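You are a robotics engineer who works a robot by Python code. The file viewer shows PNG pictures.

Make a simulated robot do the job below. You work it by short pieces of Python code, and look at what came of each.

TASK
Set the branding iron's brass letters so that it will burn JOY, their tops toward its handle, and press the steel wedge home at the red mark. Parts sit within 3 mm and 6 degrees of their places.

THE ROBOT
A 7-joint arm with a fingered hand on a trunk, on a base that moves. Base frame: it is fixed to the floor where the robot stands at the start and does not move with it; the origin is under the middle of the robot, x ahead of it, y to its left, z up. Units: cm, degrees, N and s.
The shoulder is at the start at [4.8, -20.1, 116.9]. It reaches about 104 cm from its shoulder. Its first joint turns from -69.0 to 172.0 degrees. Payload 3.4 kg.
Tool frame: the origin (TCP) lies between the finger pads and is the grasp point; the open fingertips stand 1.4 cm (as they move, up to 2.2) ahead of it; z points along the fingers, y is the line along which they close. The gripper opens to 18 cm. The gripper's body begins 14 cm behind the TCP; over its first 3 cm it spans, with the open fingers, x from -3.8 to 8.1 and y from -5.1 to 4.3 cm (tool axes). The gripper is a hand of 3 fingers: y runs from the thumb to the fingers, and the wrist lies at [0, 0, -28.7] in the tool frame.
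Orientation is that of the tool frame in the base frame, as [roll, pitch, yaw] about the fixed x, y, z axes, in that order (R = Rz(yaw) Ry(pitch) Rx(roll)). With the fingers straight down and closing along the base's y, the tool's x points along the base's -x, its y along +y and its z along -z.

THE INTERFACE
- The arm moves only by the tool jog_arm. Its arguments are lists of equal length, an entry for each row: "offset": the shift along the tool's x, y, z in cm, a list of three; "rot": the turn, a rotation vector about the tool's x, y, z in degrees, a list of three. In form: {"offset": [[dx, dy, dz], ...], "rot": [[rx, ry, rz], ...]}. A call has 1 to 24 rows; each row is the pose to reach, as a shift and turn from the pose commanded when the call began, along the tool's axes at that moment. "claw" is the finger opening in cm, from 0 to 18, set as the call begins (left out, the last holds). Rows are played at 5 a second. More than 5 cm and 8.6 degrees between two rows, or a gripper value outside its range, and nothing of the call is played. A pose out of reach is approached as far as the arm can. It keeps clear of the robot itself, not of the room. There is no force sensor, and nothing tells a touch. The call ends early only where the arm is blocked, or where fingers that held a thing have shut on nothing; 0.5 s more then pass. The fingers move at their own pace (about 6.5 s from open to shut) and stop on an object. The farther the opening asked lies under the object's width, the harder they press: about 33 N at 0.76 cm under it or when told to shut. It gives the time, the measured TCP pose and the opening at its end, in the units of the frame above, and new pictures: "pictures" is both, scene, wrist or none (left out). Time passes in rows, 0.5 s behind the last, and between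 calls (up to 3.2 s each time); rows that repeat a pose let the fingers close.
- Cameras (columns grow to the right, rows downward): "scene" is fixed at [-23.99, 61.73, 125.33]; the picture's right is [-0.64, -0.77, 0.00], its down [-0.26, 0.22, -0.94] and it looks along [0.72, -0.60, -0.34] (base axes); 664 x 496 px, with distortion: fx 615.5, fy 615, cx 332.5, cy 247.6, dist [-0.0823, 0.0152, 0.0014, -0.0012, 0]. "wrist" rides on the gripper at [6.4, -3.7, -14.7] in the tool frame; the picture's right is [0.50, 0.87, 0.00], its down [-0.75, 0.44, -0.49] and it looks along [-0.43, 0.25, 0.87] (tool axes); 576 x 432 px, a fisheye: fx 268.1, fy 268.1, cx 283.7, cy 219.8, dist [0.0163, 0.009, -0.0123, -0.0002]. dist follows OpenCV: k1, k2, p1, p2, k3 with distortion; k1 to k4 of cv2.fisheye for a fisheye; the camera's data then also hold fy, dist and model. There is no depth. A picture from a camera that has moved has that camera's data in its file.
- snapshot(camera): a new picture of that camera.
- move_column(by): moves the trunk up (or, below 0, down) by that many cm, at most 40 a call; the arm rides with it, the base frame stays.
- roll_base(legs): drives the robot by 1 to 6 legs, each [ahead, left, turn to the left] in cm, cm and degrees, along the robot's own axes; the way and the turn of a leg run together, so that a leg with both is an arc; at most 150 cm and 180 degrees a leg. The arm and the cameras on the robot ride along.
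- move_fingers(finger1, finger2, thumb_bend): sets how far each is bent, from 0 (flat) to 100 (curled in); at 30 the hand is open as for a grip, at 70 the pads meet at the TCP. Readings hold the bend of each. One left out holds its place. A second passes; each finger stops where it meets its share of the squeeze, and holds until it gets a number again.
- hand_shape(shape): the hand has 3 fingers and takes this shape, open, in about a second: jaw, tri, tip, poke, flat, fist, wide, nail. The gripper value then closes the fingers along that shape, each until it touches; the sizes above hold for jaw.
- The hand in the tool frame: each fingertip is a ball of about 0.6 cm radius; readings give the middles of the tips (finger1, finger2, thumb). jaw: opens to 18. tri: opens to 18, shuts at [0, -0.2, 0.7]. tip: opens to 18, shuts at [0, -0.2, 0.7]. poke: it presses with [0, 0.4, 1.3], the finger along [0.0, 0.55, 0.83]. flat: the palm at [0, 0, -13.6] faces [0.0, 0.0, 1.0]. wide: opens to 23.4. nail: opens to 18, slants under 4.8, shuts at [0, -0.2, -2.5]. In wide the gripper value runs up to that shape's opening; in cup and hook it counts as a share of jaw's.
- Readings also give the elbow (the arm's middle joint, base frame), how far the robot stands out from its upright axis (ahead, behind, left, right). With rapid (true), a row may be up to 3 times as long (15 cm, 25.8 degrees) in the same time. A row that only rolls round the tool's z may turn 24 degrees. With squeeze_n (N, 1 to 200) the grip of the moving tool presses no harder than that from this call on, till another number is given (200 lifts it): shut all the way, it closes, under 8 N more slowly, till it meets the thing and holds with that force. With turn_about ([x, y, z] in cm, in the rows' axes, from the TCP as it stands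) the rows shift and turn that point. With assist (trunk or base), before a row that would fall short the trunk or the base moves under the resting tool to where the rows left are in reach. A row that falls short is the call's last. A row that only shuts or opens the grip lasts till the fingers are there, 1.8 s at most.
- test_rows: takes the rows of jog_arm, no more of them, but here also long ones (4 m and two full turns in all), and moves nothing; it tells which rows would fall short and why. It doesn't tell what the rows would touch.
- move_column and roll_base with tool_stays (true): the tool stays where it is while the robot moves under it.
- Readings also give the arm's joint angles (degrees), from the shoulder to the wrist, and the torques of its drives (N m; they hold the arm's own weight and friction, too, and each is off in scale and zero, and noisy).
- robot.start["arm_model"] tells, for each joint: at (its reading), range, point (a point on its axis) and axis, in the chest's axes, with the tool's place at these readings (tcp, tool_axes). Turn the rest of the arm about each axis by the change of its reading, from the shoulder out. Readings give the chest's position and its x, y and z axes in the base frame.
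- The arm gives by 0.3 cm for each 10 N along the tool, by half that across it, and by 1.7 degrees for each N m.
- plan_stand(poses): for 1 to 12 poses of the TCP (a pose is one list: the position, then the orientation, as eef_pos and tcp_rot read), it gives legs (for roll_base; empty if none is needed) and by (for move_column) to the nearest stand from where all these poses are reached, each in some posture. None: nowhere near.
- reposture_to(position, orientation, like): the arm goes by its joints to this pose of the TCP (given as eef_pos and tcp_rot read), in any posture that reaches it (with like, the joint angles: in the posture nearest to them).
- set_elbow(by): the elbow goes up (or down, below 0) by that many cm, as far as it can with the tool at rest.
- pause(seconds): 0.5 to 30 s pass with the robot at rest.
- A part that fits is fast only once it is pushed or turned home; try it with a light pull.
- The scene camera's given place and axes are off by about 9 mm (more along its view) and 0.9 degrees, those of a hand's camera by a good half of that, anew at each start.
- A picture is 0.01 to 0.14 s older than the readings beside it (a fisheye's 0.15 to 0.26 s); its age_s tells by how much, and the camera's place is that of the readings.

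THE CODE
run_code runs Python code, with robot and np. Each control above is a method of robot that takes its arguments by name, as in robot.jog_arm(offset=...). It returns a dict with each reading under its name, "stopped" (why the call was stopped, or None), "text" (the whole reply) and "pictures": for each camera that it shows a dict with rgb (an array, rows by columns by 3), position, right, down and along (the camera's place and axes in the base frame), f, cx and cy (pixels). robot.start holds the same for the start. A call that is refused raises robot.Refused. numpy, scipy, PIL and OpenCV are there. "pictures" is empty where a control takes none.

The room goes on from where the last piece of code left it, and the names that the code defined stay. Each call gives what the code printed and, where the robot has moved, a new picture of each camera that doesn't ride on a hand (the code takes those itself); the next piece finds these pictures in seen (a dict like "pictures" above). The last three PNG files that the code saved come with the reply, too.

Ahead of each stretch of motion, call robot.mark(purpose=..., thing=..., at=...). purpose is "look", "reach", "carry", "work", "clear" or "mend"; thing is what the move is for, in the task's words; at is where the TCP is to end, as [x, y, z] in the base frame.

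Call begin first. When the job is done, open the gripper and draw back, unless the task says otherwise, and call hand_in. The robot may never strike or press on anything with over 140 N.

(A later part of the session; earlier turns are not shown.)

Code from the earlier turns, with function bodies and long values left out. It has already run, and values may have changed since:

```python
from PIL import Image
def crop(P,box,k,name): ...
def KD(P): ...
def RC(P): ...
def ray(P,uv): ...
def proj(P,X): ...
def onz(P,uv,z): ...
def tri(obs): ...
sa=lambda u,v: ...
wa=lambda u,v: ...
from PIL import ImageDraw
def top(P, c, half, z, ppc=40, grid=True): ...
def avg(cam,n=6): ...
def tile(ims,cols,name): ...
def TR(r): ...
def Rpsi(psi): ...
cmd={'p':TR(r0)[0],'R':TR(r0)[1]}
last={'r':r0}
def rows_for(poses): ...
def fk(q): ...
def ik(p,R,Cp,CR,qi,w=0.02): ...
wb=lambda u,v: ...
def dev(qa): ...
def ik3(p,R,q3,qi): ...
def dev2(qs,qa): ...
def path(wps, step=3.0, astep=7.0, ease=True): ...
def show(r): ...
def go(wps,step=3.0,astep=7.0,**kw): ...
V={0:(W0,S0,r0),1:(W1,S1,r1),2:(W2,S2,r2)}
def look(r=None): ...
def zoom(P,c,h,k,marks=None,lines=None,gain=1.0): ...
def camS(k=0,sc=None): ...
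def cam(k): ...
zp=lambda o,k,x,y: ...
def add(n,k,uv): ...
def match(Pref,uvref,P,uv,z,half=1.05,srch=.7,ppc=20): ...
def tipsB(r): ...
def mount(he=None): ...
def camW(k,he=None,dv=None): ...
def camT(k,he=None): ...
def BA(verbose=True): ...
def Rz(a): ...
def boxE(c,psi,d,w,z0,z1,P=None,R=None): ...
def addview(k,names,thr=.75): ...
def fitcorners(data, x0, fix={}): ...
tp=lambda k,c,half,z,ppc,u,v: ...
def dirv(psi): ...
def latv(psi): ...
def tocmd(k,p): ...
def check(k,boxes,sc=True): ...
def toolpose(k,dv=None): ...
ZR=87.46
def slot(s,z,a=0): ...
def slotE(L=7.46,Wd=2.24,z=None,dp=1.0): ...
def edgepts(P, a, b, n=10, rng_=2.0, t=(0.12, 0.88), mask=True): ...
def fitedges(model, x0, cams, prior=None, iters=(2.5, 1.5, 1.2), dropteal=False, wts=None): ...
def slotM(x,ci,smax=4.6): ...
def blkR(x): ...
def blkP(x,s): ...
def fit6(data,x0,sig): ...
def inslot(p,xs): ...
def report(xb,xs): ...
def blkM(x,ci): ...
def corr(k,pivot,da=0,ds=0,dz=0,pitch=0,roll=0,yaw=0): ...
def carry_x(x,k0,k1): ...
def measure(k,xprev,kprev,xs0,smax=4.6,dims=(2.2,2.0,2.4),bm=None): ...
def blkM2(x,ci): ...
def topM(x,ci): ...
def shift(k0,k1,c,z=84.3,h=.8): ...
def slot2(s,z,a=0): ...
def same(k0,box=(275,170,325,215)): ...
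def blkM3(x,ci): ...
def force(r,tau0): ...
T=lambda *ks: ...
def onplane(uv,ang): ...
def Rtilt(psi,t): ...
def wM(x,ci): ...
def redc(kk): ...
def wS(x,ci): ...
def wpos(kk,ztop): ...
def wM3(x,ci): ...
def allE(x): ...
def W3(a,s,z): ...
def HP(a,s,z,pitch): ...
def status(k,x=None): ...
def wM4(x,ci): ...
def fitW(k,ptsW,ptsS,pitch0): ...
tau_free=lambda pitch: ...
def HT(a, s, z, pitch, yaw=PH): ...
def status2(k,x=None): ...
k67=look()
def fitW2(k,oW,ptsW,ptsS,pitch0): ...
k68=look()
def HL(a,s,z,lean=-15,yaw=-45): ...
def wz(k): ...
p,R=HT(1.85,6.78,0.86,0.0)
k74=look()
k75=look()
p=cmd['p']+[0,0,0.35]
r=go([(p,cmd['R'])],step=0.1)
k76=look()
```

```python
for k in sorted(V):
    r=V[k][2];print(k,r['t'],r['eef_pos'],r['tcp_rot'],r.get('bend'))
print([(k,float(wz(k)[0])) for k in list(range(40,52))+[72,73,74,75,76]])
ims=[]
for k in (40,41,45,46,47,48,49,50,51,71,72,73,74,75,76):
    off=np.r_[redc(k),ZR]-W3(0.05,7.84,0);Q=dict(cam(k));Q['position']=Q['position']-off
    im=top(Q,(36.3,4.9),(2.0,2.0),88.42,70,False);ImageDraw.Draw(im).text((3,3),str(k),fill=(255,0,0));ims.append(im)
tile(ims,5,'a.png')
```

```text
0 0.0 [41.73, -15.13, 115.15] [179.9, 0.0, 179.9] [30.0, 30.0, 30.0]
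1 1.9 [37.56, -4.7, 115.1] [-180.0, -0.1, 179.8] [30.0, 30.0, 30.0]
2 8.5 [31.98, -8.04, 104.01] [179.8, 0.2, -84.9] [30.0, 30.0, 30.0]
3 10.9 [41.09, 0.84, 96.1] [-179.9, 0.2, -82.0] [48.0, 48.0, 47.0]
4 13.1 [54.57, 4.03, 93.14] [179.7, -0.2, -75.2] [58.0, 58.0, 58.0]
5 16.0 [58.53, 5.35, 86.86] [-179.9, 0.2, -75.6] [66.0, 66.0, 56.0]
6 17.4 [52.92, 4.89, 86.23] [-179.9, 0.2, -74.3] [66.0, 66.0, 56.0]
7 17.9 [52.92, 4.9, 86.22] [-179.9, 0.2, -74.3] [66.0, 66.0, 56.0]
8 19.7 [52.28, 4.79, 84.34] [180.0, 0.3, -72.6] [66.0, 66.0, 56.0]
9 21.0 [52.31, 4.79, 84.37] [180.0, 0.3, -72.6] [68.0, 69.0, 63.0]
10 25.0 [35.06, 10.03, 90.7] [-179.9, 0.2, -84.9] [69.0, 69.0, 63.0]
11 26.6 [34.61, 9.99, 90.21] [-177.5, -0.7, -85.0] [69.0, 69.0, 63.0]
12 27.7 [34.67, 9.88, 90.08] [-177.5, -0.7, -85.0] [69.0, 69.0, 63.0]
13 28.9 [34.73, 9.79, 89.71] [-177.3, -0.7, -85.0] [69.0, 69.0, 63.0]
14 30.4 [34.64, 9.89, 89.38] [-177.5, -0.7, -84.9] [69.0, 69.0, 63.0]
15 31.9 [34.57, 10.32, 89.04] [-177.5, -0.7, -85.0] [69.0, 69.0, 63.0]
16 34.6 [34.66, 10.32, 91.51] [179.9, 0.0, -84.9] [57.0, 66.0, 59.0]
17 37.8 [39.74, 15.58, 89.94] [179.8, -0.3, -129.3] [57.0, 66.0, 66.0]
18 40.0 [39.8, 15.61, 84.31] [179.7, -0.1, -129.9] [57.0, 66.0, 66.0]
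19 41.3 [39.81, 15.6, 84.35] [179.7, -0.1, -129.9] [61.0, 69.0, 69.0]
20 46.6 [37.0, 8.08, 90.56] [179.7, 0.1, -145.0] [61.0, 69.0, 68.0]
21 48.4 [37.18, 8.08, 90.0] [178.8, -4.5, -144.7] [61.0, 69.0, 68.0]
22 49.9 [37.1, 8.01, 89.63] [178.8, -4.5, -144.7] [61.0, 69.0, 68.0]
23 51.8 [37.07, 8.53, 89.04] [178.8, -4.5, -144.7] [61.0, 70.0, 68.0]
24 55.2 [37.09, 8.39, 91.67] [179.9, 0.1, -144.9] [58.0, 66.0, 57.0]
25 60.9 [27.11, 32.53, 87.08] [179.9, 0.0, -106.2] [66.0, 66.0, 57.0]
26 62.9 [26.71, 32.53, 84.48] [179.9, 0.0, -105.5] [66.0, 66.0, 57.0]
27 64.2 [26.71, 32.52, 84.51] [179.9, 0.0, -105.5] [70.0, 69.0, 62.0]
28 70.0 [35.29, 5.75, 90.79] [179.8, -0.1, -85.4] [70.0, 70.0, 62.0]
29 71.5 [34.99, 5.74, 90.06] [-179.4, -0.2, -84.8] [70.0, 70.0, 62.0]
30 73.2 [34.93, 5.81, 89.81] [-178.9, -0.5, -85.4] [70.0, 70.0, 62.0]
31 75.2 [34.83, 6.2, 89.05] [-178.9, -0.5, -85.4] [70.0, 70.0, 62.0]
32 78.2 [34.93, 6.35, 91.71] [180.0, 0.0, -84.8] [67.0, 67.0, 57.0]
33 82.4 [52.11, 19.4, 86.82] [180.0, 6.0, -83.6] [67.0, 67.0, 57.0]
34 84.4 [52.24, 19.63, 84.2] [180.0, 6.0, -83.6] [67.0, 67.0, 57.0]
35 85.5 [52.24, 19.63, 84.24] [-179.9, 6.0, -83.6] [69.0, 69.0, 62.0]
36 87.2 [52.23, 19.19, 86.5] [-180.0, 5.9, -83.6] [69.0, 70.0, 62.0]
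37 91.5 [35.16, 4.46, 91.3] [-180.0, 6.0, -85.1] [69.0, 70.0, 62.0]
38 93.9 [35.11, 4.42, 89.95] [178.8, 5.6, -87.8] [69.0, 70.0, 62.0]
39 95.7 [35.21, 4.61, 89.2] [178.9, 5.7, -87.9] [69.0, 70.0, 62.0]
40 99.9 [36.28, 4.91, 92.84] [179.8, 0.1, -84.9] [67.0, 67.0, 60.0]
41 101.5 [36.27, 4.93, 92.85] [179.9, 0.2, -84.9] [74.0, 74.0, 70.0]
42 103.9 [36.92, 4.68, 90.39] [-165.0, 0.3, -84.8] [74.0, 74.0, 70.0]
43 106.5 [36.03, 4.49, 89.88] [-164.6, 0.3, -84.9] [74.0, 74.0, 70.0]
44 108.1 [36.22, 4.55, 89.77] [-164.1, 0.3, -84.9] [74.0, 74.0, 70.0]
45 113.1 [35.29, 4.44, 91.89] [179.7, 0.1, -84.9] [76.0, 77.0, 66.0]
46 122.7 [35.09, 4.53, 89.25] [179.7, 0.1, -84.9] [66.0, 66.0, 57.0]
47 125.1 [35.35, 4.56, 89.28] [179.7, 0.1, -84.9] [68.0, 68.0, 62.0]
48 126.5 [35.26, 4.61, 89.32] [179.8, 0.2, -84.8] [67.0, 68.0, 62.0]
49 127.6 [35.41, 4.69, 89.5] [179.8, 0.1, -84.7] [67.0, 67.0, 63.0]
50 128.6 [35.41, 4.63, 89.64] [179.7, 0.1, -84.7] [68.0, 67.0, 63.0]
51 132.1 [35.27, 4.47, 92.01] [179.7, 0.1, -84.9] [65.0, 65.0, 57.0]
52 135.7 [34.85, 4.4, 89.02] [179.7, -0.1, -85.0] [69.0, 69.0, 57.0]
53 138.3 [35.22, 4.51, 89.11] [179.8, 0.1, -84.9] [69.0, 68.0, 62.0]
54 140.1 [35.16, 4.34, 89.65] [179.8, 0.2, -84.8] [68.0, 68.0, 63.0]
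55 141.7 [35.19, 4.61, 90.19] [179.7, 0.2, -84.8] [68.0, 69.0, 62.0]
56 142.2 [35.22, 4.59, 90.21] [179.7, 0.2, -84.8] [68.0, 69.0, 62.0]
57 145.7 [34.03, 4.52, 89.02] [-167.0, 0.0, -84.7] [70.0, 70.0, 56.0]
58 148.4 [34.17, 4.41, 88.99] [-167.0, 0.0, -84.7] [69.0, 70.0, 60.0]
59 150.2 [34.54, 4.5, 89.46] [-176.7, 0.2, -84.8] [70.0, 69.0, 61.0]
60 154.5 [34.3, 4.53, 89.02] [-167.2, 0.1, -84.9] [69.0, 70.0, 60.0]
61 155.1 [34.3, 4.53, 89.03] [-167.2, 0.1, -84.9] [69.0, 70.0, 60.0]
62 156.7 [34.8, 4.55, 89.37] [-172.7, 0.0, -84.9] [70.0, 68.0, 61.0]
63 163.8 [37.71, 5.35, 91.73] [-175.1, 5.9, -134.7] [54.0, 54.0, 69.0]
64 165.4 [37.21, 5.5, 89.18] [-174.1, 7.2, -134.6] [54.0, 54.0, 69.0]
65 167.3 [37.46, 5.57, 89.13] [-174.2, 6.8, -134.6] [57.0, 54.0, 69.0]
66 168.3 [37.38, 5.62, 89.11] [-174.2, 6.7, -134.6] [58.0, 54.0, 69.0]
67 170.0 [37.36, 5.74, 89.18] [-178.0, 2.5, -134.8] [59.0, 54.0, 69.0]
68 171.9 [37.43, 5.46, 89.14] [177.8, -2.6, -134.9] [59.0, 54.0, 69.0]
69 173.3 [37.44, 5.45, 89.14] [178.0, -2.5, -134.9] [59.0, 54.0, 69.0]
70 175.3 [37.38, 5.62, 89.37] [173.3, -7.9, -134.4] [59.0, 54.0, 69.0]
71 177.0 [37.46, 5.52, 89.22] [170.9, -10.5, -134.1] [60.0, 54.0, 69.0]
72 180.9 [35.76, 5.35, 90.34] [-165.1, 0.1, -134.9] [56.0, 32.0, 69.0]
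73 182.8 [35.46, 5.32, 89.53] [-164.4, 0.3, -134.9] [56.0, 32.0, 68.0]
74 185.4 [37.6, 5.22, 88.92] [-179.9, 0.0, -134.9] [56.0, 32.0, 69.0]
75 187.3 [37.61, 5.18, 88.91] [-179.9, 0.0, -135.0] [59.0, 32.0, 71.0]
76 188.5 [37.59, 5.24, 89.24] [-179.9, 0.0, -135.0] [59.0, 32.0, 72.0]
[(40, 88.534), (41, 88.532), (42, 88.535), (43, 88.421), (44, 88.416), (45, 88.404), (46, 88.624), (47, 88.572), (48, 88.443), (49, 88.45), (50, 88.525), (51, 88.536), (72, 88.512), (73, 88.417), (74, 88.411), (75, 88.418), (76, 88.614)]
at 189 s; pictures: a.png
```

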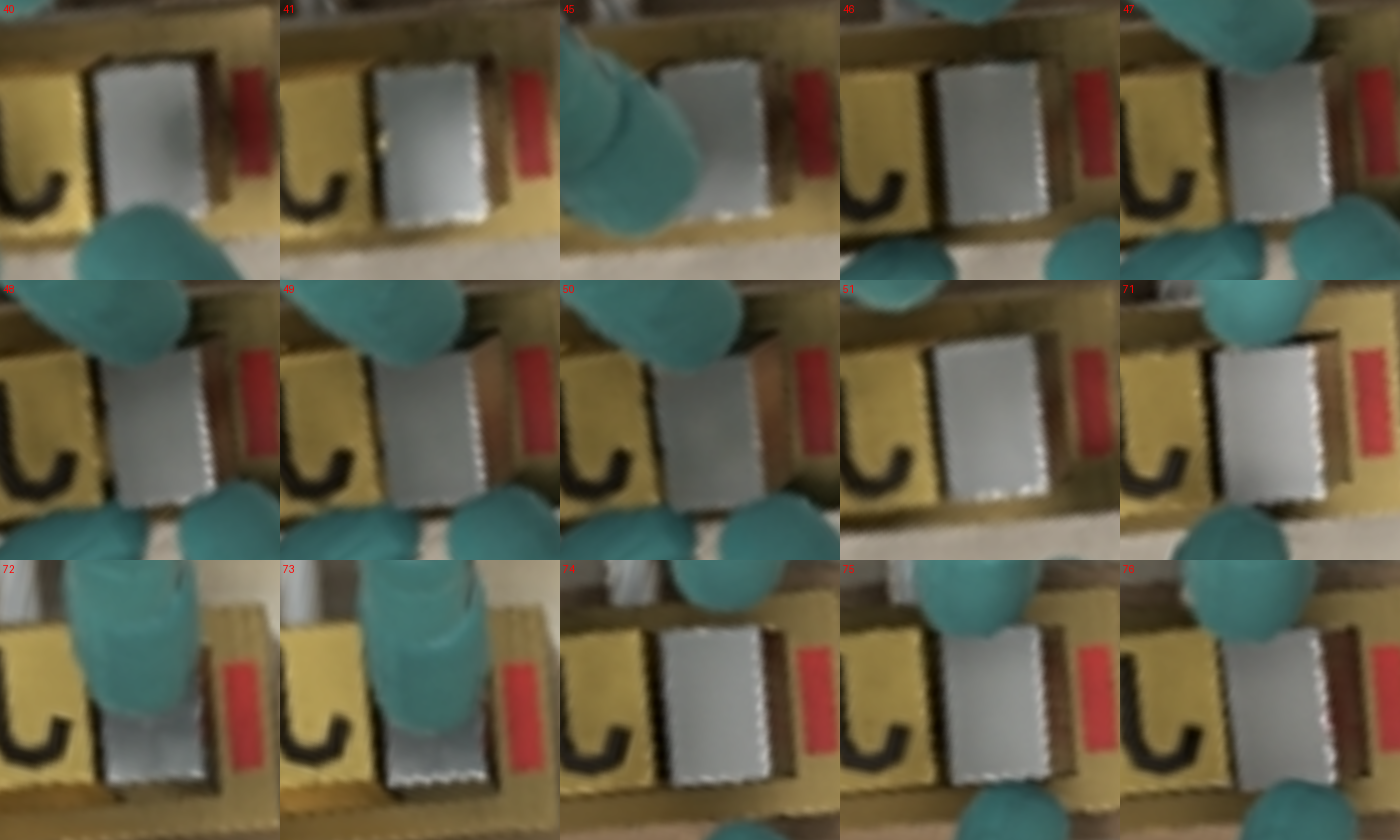

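```python
ims=[]
for k in (3,11,15,16,23,24,31,32):
    off=np.r_[redc(k),ZR]-W3(0.05,7.84,0);Q=dict(cam(k));Q['position']=Q['position']-off
    Q['rgb']=(255*(Q['rgb']/255.)**.6).astype(np.uint8)
    im=top(Q,(36.3,5.6),(2.2,2.9),ZR,65,False);ImageDraw.Draw(im).text((3,3),str(k),fill=(255,0,0));ims.append(im)
tile(ims,4,'a.png')
ims=[]
for k,c in ((32,(53.3,19.7,83)),(36,(53.3,19.2,85.2)),(37,(36.3,4.6,90)),(38,(36.3,4.6,88.8))):
    ims.append(zoom(camS(k),proj(camS(k),np.array(c)),(16,16),14,gain=1.4))
tile(ims,2,'b.png')
ims=[]
for k,c in ((17,(53.3,19.7,83)),(18,(53.3,19.7,83)),(8,(53.3,19.7,83)),(5,(53.3,19.7,83)),(26,(53.3,19.7,83)),(33,(53.3,19.7,83))):
    ims.append(zoom(cam(k),proj(cam(k),np.array(c)),(24,24),9,gain=1.4))
tile(ims,3,'c.png')
```

```text
origin 201 292 k 14
origin 203 278 k 14
origin 350 258 k 14
origin 350 265 k 14
origin 136 208 k 9
origin 115 243 k 9
origin 134 267 k 9
origin 201 284 k 9
origin -10 -18 k 9
origin 247 148 k 9
at 189 s; pictures: a.png, b.png, c.png
```

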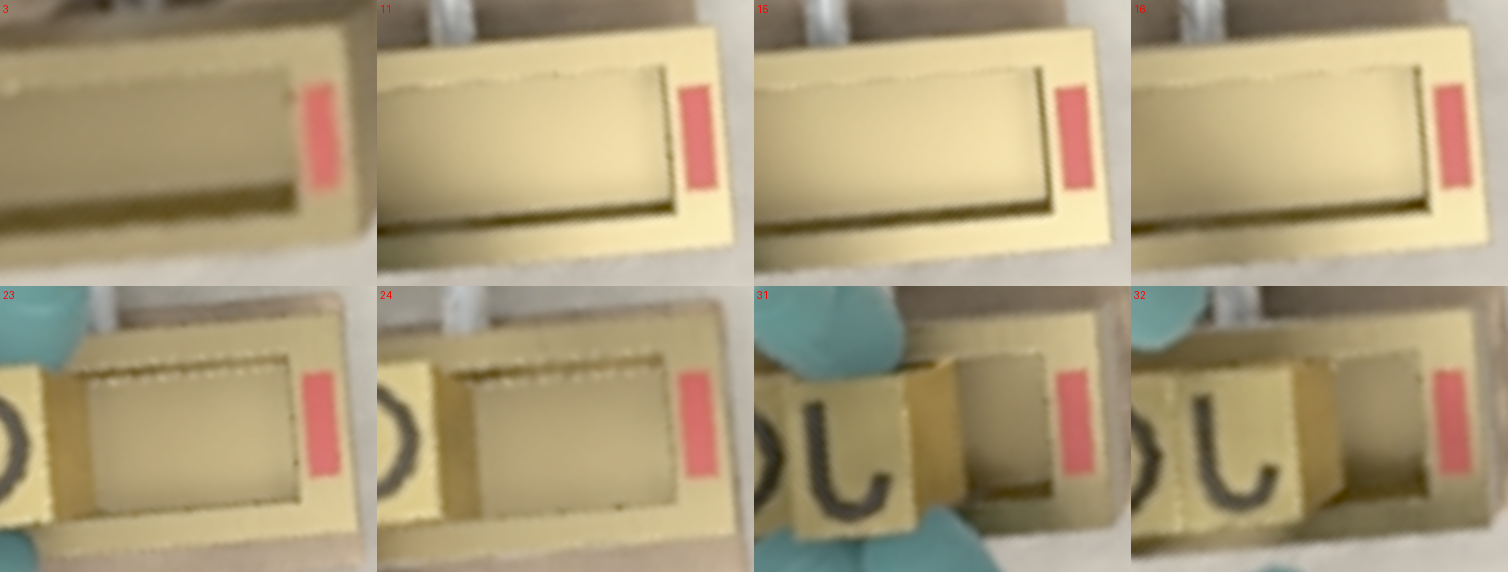

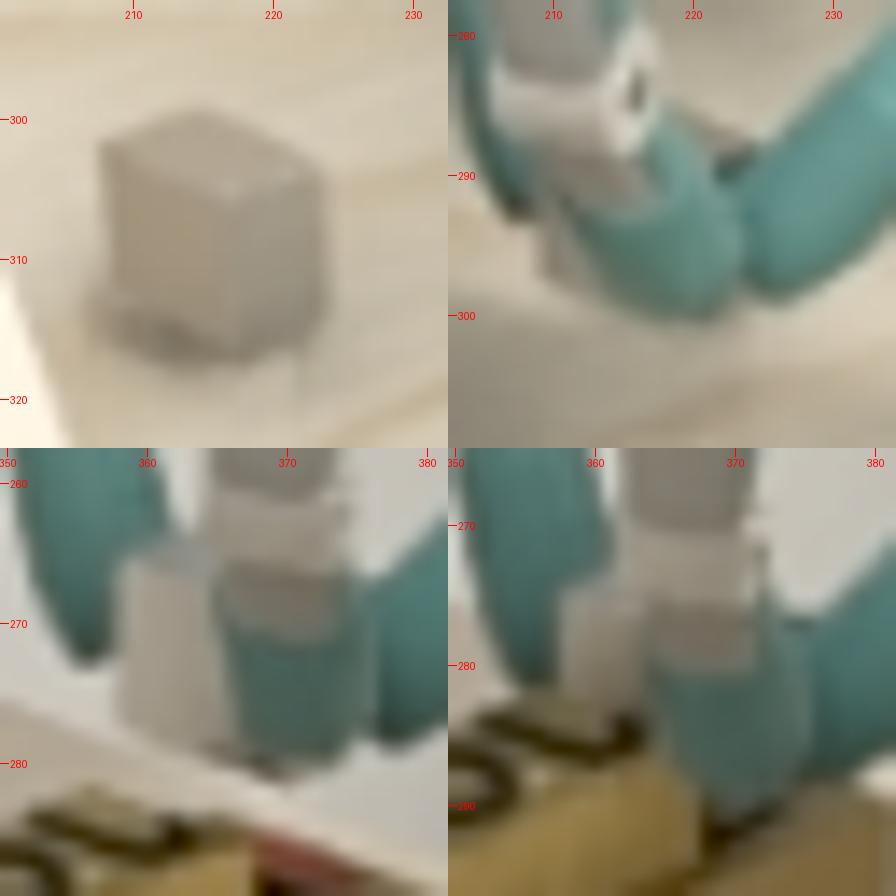

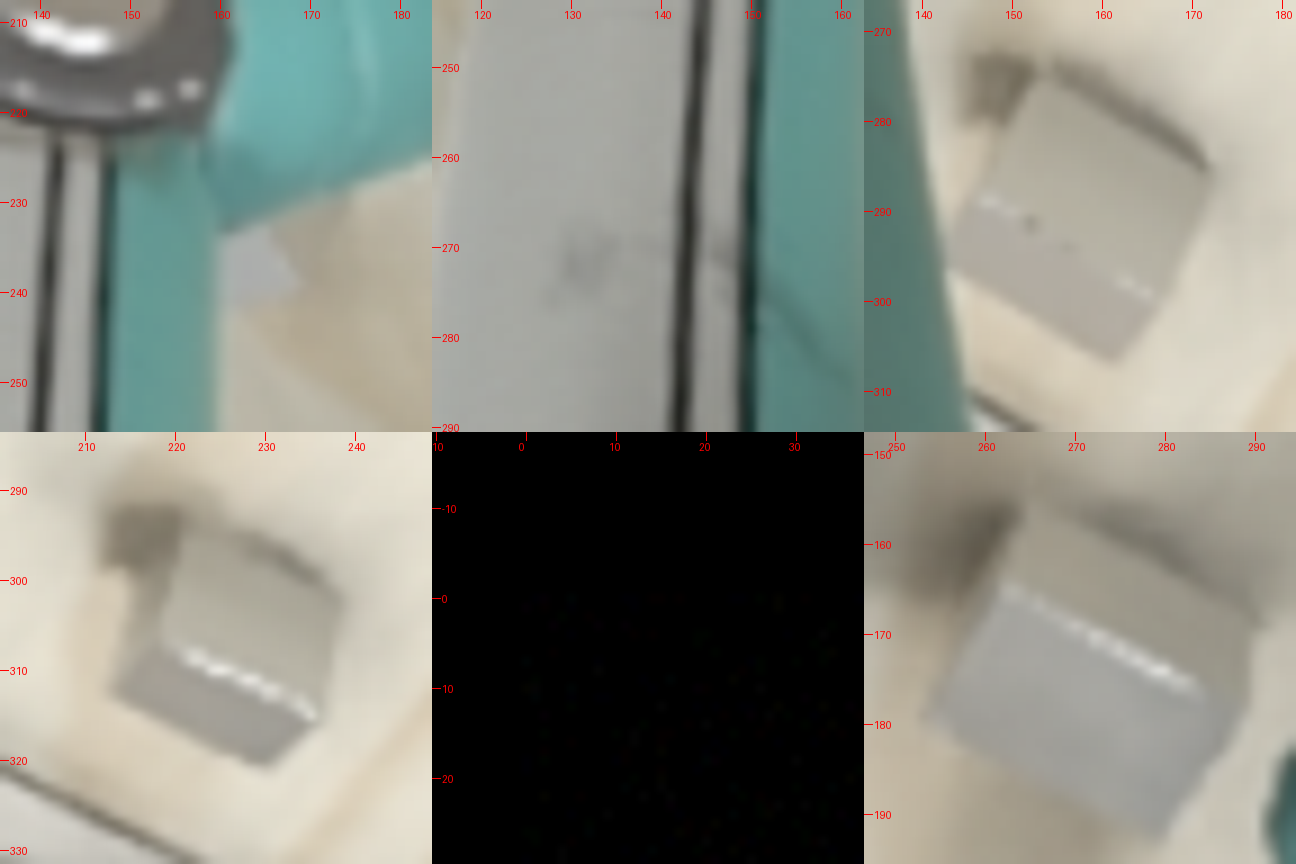

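```python
p,R=HT(1.66,6.67,0.84,0.0)
robot.mark(purpose='mend',thing='steel wedge',at=p.round(2).tolist())
r=robot.move_fingers(finger1=57.3,thumb_bend=69.3);last['r']=r;show(r)
r=go([HT(1.8,6.7,0.86,0.0),(p,R)],step=0.5,squeeze_n=6)
r=robot.pause(seconds=0.5);last['r']=r
k77=look();print(force(r,T(k74)),wz(k77))
status2(k77)
```

```text
t 189.5 pos [37.59, 5.28, 89.3] rot [-179.9, 0.0, -134.7] w 2.43 bend [57.0, 32.0, 68.0] 
 tips [[2.98, 1.74, 0.81], [-8.03, 4.6, 0.8], [0.07, -0.84, 0.64]] 
 q [121.4, 31.4, -118.5, 115.4, -75.3, 68.7, 120.3] tau [19.79, 0.14, 7.85, -2.62, 0.58, -0.23, 0.04] stopped None
t 190.5 pos [37.39, 5.36, 89.0] rot [-179.8, 0.0, -134.7] w 2.57 bend [57.0, 32.0, 69.0] 
 tips [[3.03, 1.79, 0.79], [-8.03, 4.6, 0.8], [0.07, -0.84, 0.64]] 
 q [121.2, 31.1, -118.6, 115.6, -75.8, 68.4, 120.9] tau [18.77, -0.48, 7.04, -2.08, 0.81, -0.35, 0.01] stopped None
 cmd [37.35  5.38 89.  ]
view 77
[ 0.1  -0.37  2.43] (np.float64(88.513), np.float64(0.023))
tips in slot [[-2.27, 6.73, 0.72], [4.35, -2.56, 0.7], [1.7, 6.7, 0.82]] red [0.06 7.82 0.  ]
origin 254 153 k 11
origin 342 261 k 18
at 191 s; pictures: scene, a.png, b.png
```

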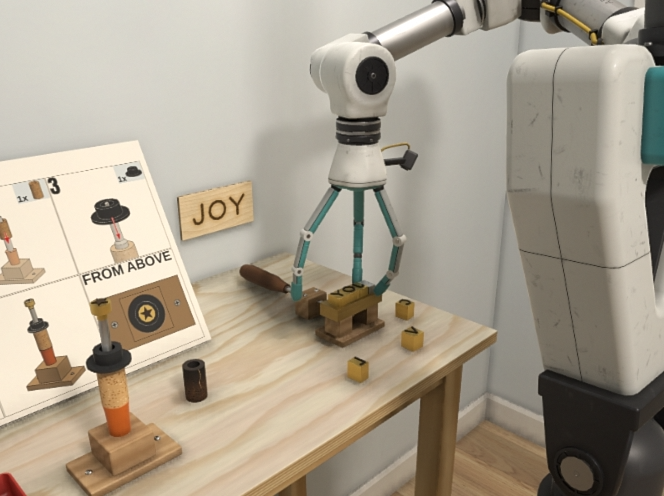

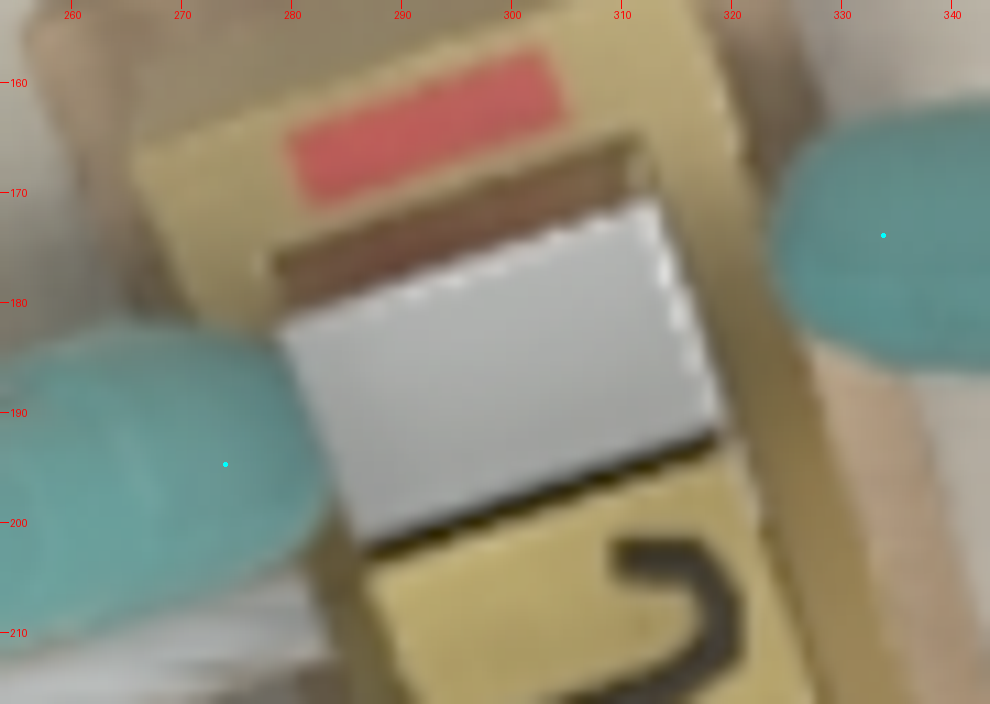

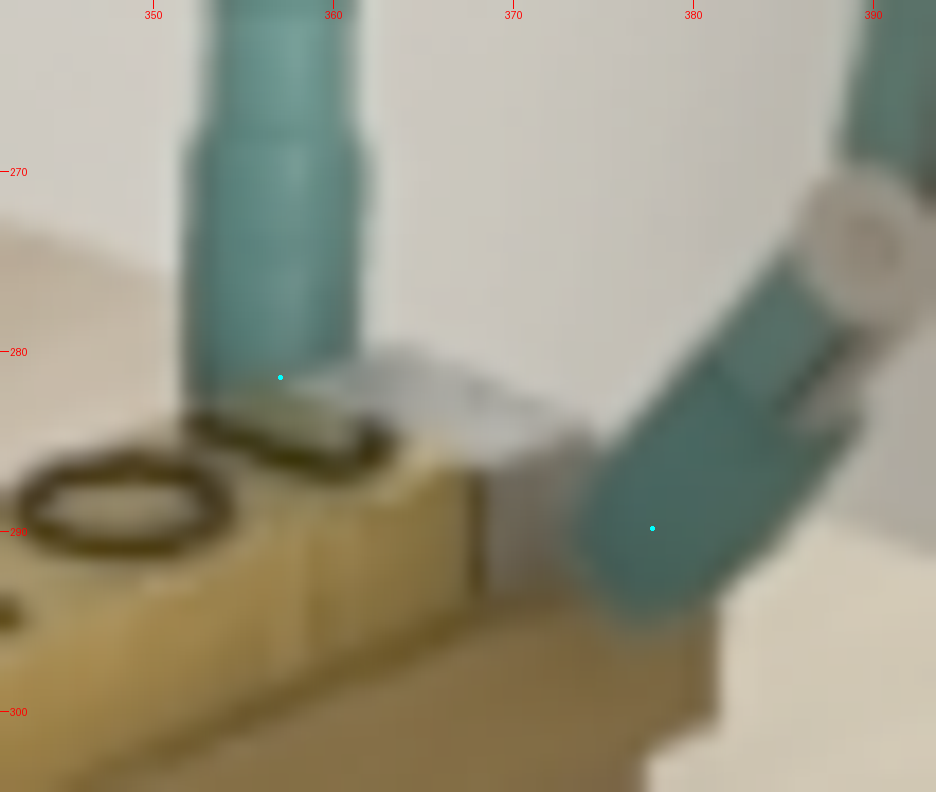

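```python
r=robot.move_fingers(finger1=61.5);last['r']=r;show(r);print(force(r,T(k77)))
r=go([HT(1.54,6.67,0.84,0.0)],step=0.5)
k78=look();print(force(r,T(k77)),force(r,T(k74)),wz(k78))
status2(k78)
```

```text
t 192.1 pos [37.22, 5.31, 88.98] rot [-179.9, -0.1, -134.7] w 1.91 bend [60.0, 32.0, 69.0] 
 tips [[2.51, 1.37, 0.84], [-8.03, 4.6, 0.8], [0.03, -0.94, 0.75]] 
 q [121.1, 31.1, -118.6, 115.6, -75.6, 68.4, 120.9] tau [19.76, -0.22, 7.4, -3.65, -0.1, -0.57, -0.02] stopped None
[-2.51 -0.36  0.35]
t 192.6 pos [37.23, 5.27, 89.0] rot [-180.0, -0.1, -134.9] w 1.94 bend [60.0, 32.0, 69.0] 
 tips [[2.56, 1.53, 0.82], [-8.03, 4.6, 0.8], [-0.02, -0.84, 0.72]] 
 q [121.2, 31.2, -118.6, 115.7, -75.7, 68.4, 121.0] tau [18.72, -1.12, 7.15, -1.74, 0.53, -0.57, 0.05] stopped None
 cmd [37.23  5.37 89.  ]
view 78
[ 0.32 -1.05  1.79] [ 0.42 -1.43  4.23] (np.float64(88.53), np.float64(0.022))
tips in slot [[-1.9, 6.69, 0.72], [4.22, -2.48, 0.73], [1.6, 6.84, 0.82]] red [0.1  7.86 0.  ]
origin 253 154 k 11
origin 342 261 k 18
at 193 s; pictures: scene, a.png, b.png
```

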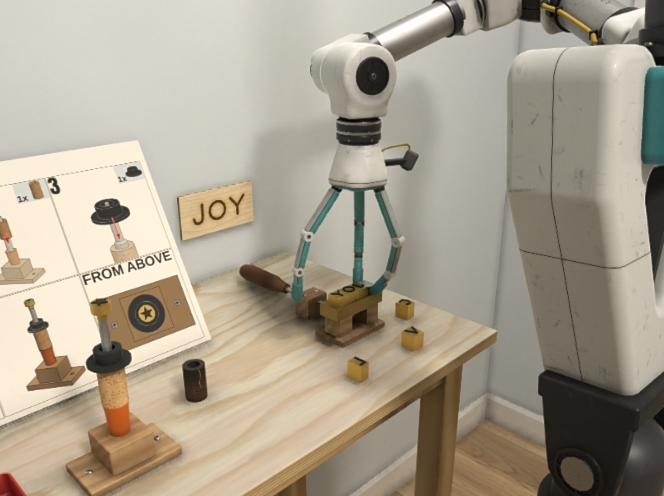

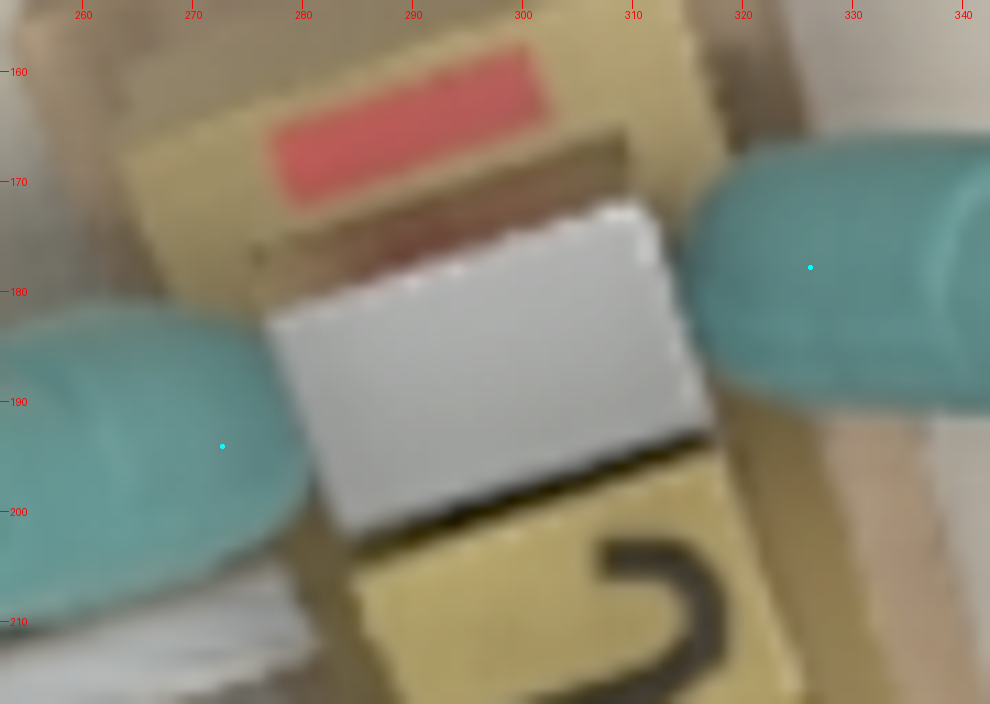

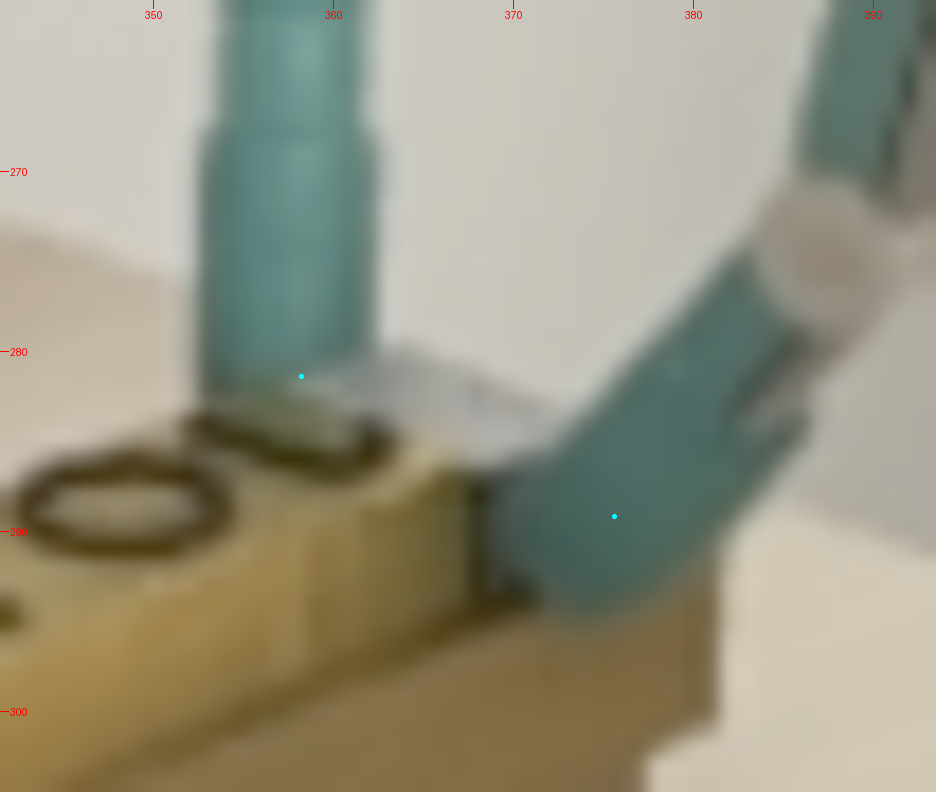

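```python
r=go([HT(1.56,6.64,1.54,0.0)],step=0.25)
k79=look();print(force(r,T(k74)))
def same(ks,name='c.png'):
    tile([zoom(V[k][0],(298,187),(32,24),8,gain=1.4) for k in ks],2,name)
status2(k79);same([k78,k79])
```

```text
t 193.7 pos [37.15, 5.32, 89.74] rot [-179.8, 0.0, -134.8] w 1.87 bend [60.0, 32.0, 69.0] 
 tips [[2.51, 1.36, 0.68], [-8.03, 4.6, 0.8], [-0.03, -0.89, 0.71]] 
 q [121.7, 31.4, -118.2, 116.0, -75.2, 68.9, 121.0] tau [20.41, 0.32, 8.14, -2.66, 0.72, -0.13, 0.01] stopped None
 cmd [37.24  5.41 89.7 ]
view 79
[ 0.18  0.21 -1.31]
tips in slot [[-1.82, 6.74, 1.6], [4.13, -2.54, 1.46], [1.57, 6.82, 1.57]] red [0.1  7.69 0.  ]
origin 250 149 k 11
origin 342 261 k 18
origin 266 163 k 8
origin 266 163 k 8
at 194 s; pictures: scene, a.png, b.png, c.png
```

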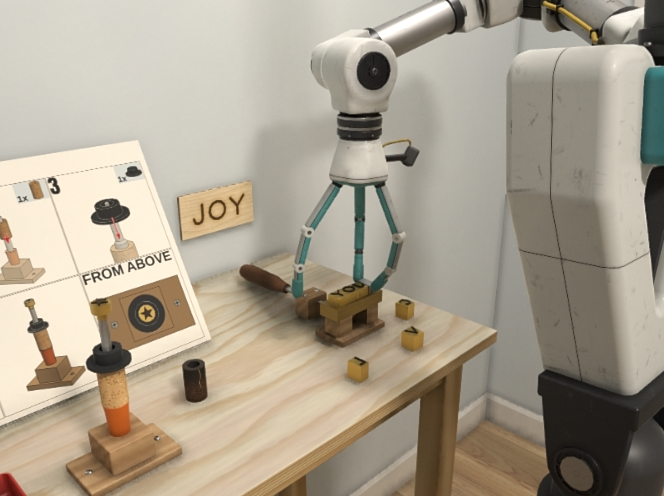

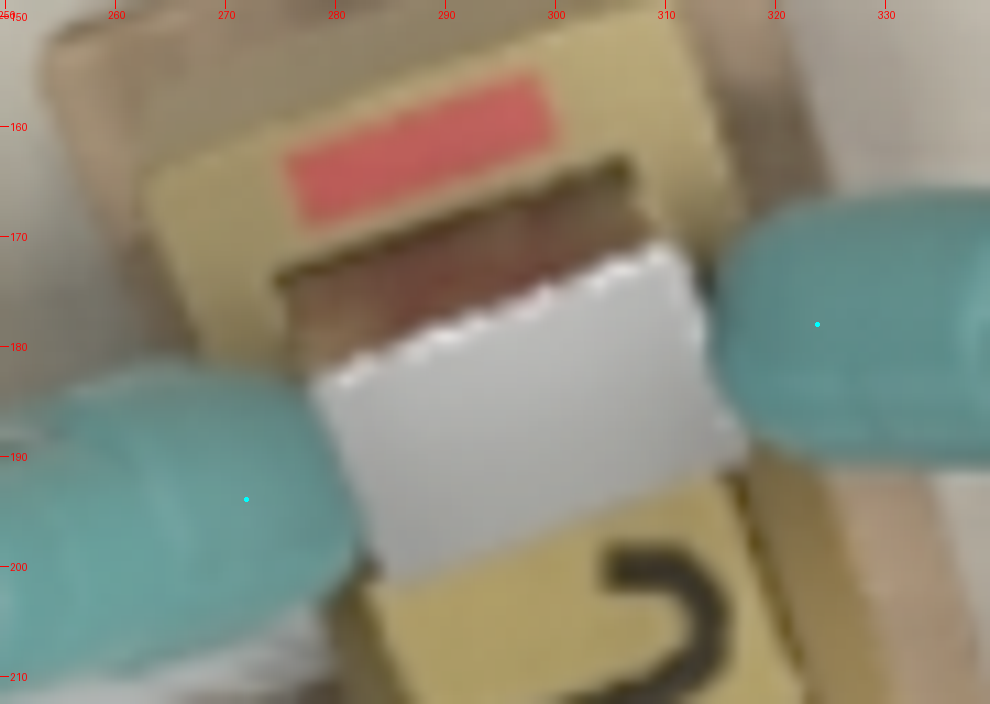

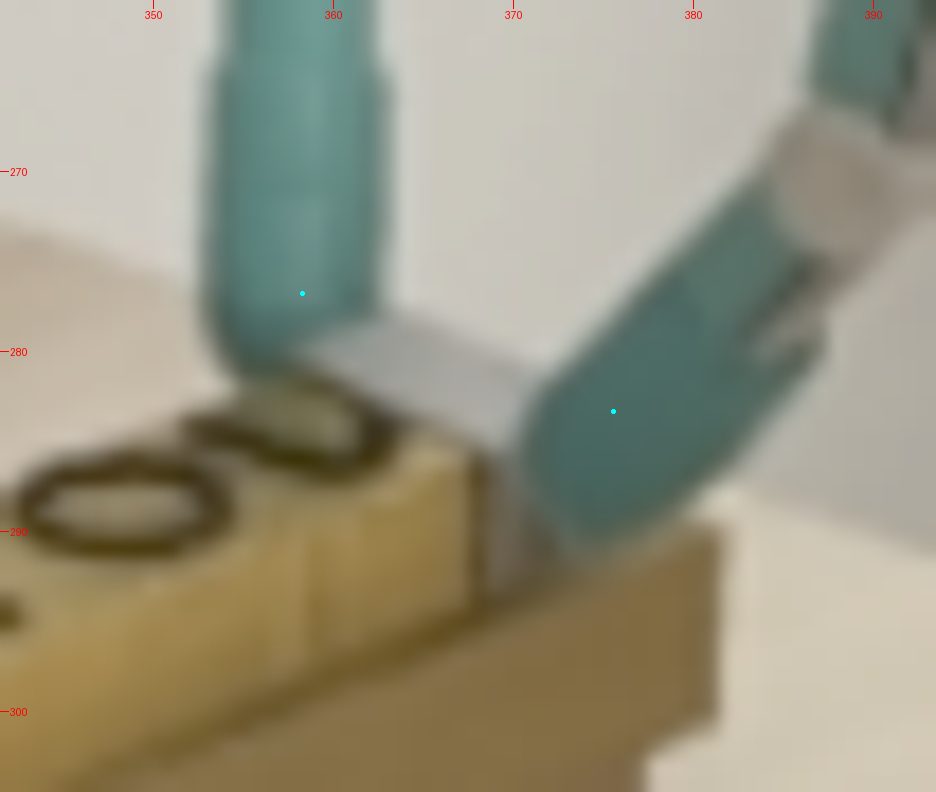

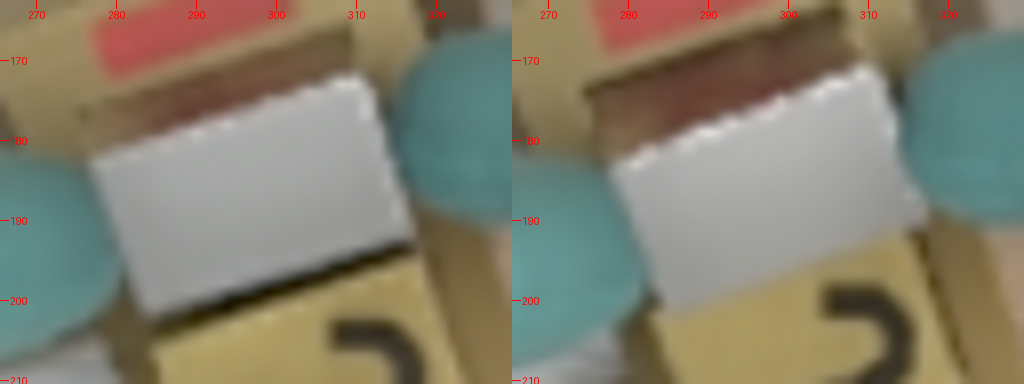

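```python
x78=fitW2(k78,(253,154),[((1,-1,1),(262,325),.4),((-1,-1,1),(645,195),.4),((1,1,1),(345,543),.4),((-1,1,1),(718,423),.4)],[((1,-1,1),(405,342),.5),((-1,1,1),(490,468),.7)],0)
x79=fitW2(k79,(250,149),[((1,-1,1),(303,382),.4),((-1,-1,1),(680,237),.4),((1,1,1),(393,595),.4),((-1,1,1),(755,460),.4)],[((1,-1,1),(392,304),.5),((1,1,1),(280,355),.6),((-1,1,1),(480,448),.7)],0)
print(wz(k79))
tile([zoom(camS(k),(366,284),(20,16),12,gain=1.4) for k in (53,54,55,78,79,70)],3,'a.png')
tile([zoom(V[k][0],(280,195),(40,32),6,gain=1.4) for k in (53,54,55,78,79,70)],3,'b.png')
```

```text
[36.24  4.6  86.83  4.3  -0.6   0.09  2.21  1.44  1.74] [0.06 0.07 0.07 0.74 2.11 2.  ] 1.5656349205783235
[((1, 0, 1), [1.09, 6.81, 1.12]), ((-1, 0, 1), [-1.13, 6.78, 1.1]), ((1, 0, -0.23), [1.11, 6.81, -1.02]), ((-1, 0, -0.23), [-1.11, 6.78, -1.04])]
tips [[-1.95, 6.67, 0.72], [4.18, -2.5, 0.73], [1.55, 6.82, 0.82]]
[36.21  4.65 87.09  5.73 -4.19  0.18  2.23  1.45  1.75] [0.06 0.07 0.06 0.73 2.07 1.97] 2.108099112387322
[((1, 0, 1), [0.96, 6.74, 1.45]), ((-1, 0, 1), [-1.27, 6.77, 1.29]), ((1, 0, -0.23), [1.12, 6.73, -0.69]), ((-1, 0, -0.23), [-1.11, 6.76, -0.86])]
tips [[-1.87, 6.89, 1.6], [4.09, -2.38, 1.46], [1.52, 6.97, 1.57]]
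(np.float64(88.793), np.float64(0.037))
origin 346 268 k 12
origin 346 268 k 12
origin 346 268 k 12
origin 346 268 k 12
origin 346 268 k 12
origin 346 268 k 12
origin 240 163 k 6
origin 240 163 k 6
origin 240 163 k 6
origin 240 163 k 6
origin 240 163 k 6
origin 240 163 k 6
at 194 s; pictures: a.png, b.png
```

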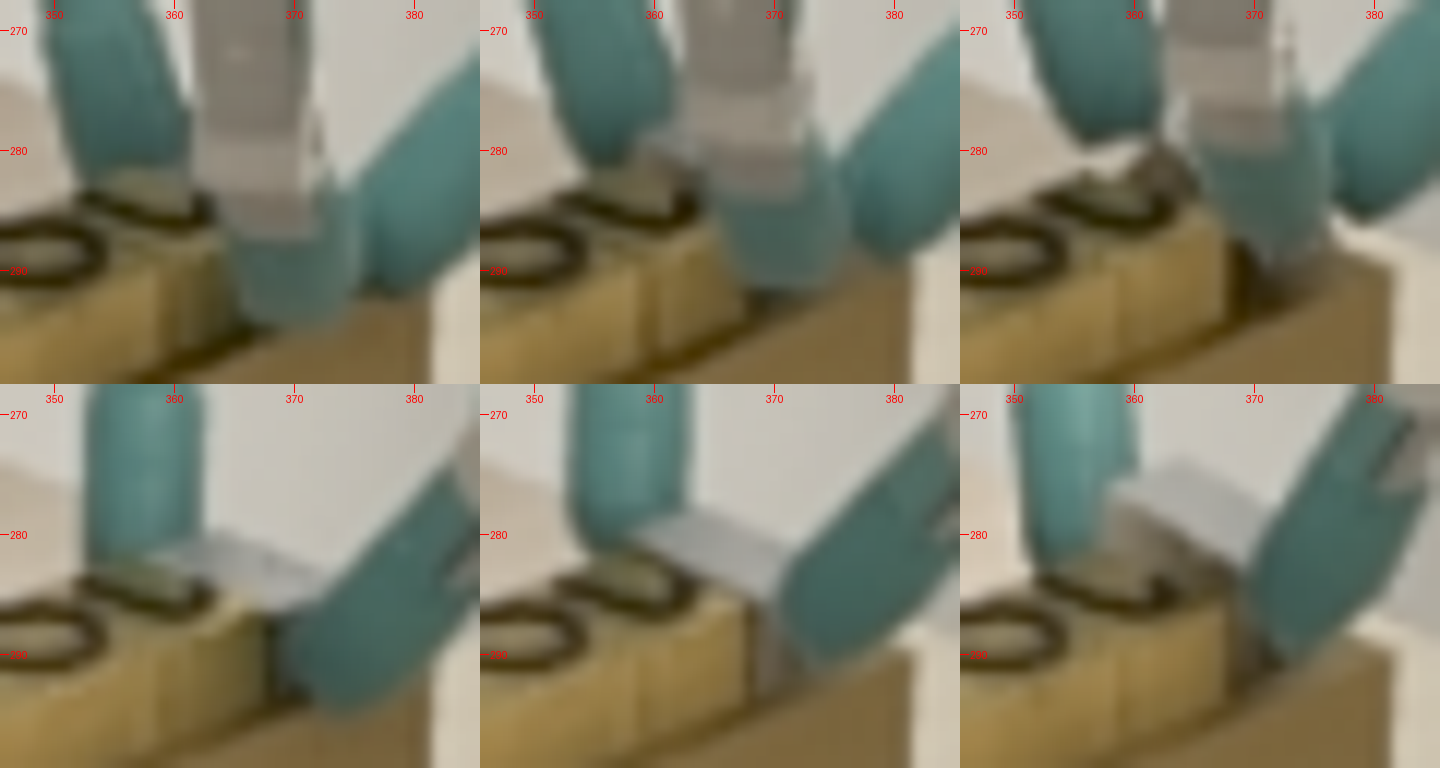

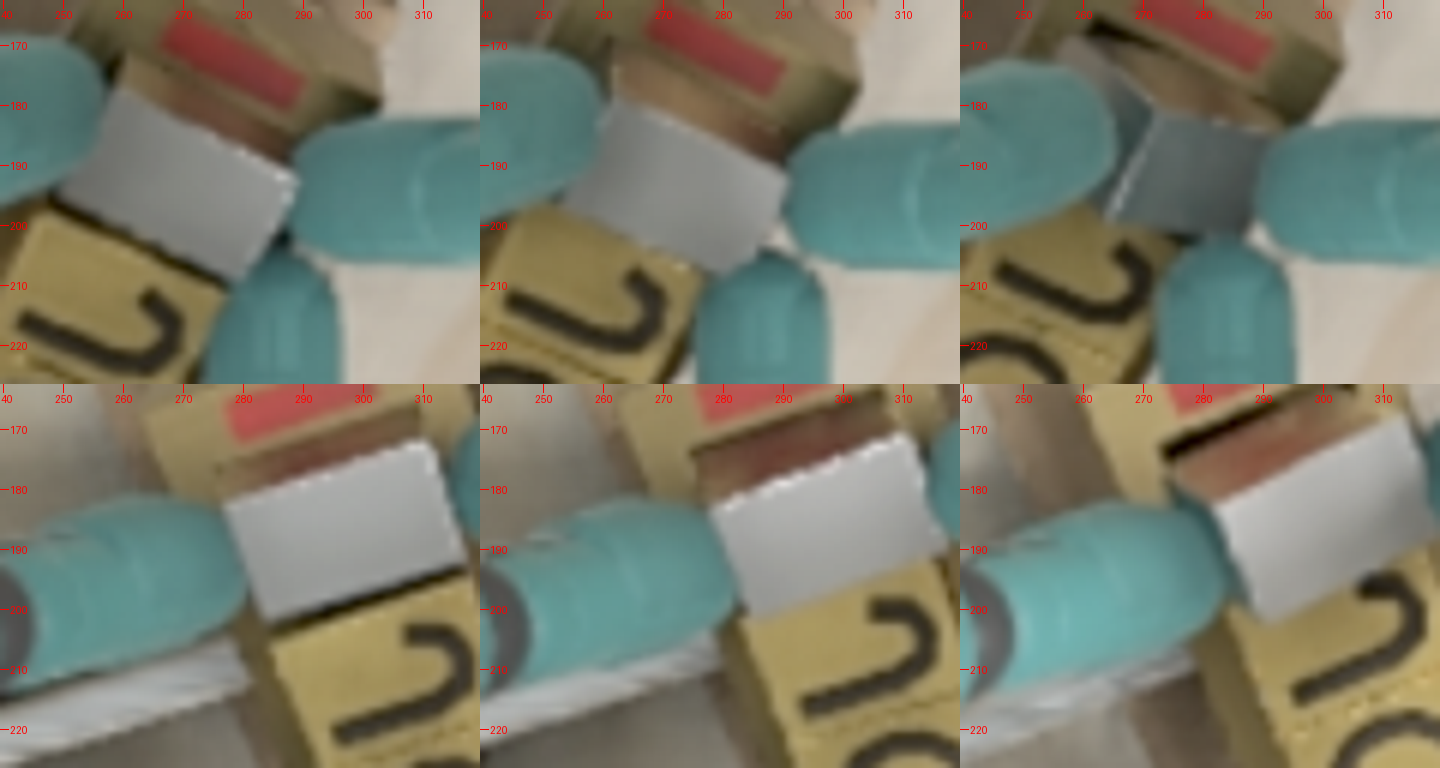

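```python
from scipy.ndimage import map_coordinates
def prof(k,z,a_list,s_rng):
    off=np.r_[redc(k),ZR]-W3(0.05,7.84,0);Q=dict(cam(k));Q['position']=Q['position']-off
    g=Q['rgb'].astype(float)
    out=[]
    for a in a_list:
        uv=proj(Q,np.array([W3(a,s,z) for s in s_rng]));out.append([map_coordinates(g[...,c],[uv[:,1],uv[:,0]],order=3) for c in range(3)])
    return np.array(out)
ims=[]
S=np.arange(4.6,8.4,.0125);A=np.arange(1.8,-1.8,-.0125)
for k,z in ((40,1.07),(46,.95),(47,.95),(48,.95),(51,1.07),(52,1.07),(53,1.07),(71,1.07),(72,1.07),(74,.95),(75,.95),(76,1.15),(77,1.07),(78,1.07),(79,1.37)):
    im=Image.fromarray(np.clip(255*(np.clip(prof(k,z,A,S),0,255).transpose(0,2,1)/255)**.75,0,255).astype(np.uint8));d=ImageDraw.Draw(im);d.text((3,3),str(k),fill=(255,0,0))
    d.rectangle([(6.0-4.6)*80,(1.8-1.1)*80,(7.44-4.6)*80,(1.8+1.1)*80],outline=(0,255,255));ims.append(im)
tile(ims,5,'a.png')
for k in (47,48,49,50):print(k,force(V[k][2],T(46,45,51)))
for k in (52,53,54,55):print(k,force(V[k][2],T(46,45,51)))
```

```text
47 [-0.39 -0.59  5.8 ]
48 [2.34 0.8  2.34]
49 [ 1.7   1.04 -2.18]
50 [ 2.41  0.81 -4.91]
52 [-1.14 -2.26  8.26]
53 [2.13 0.11 0.86]
54 [ 1.99  0.3  -1.91]
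55 [ 0.13  0.44 -1.46]
at 194 s; pictures: a.png
```

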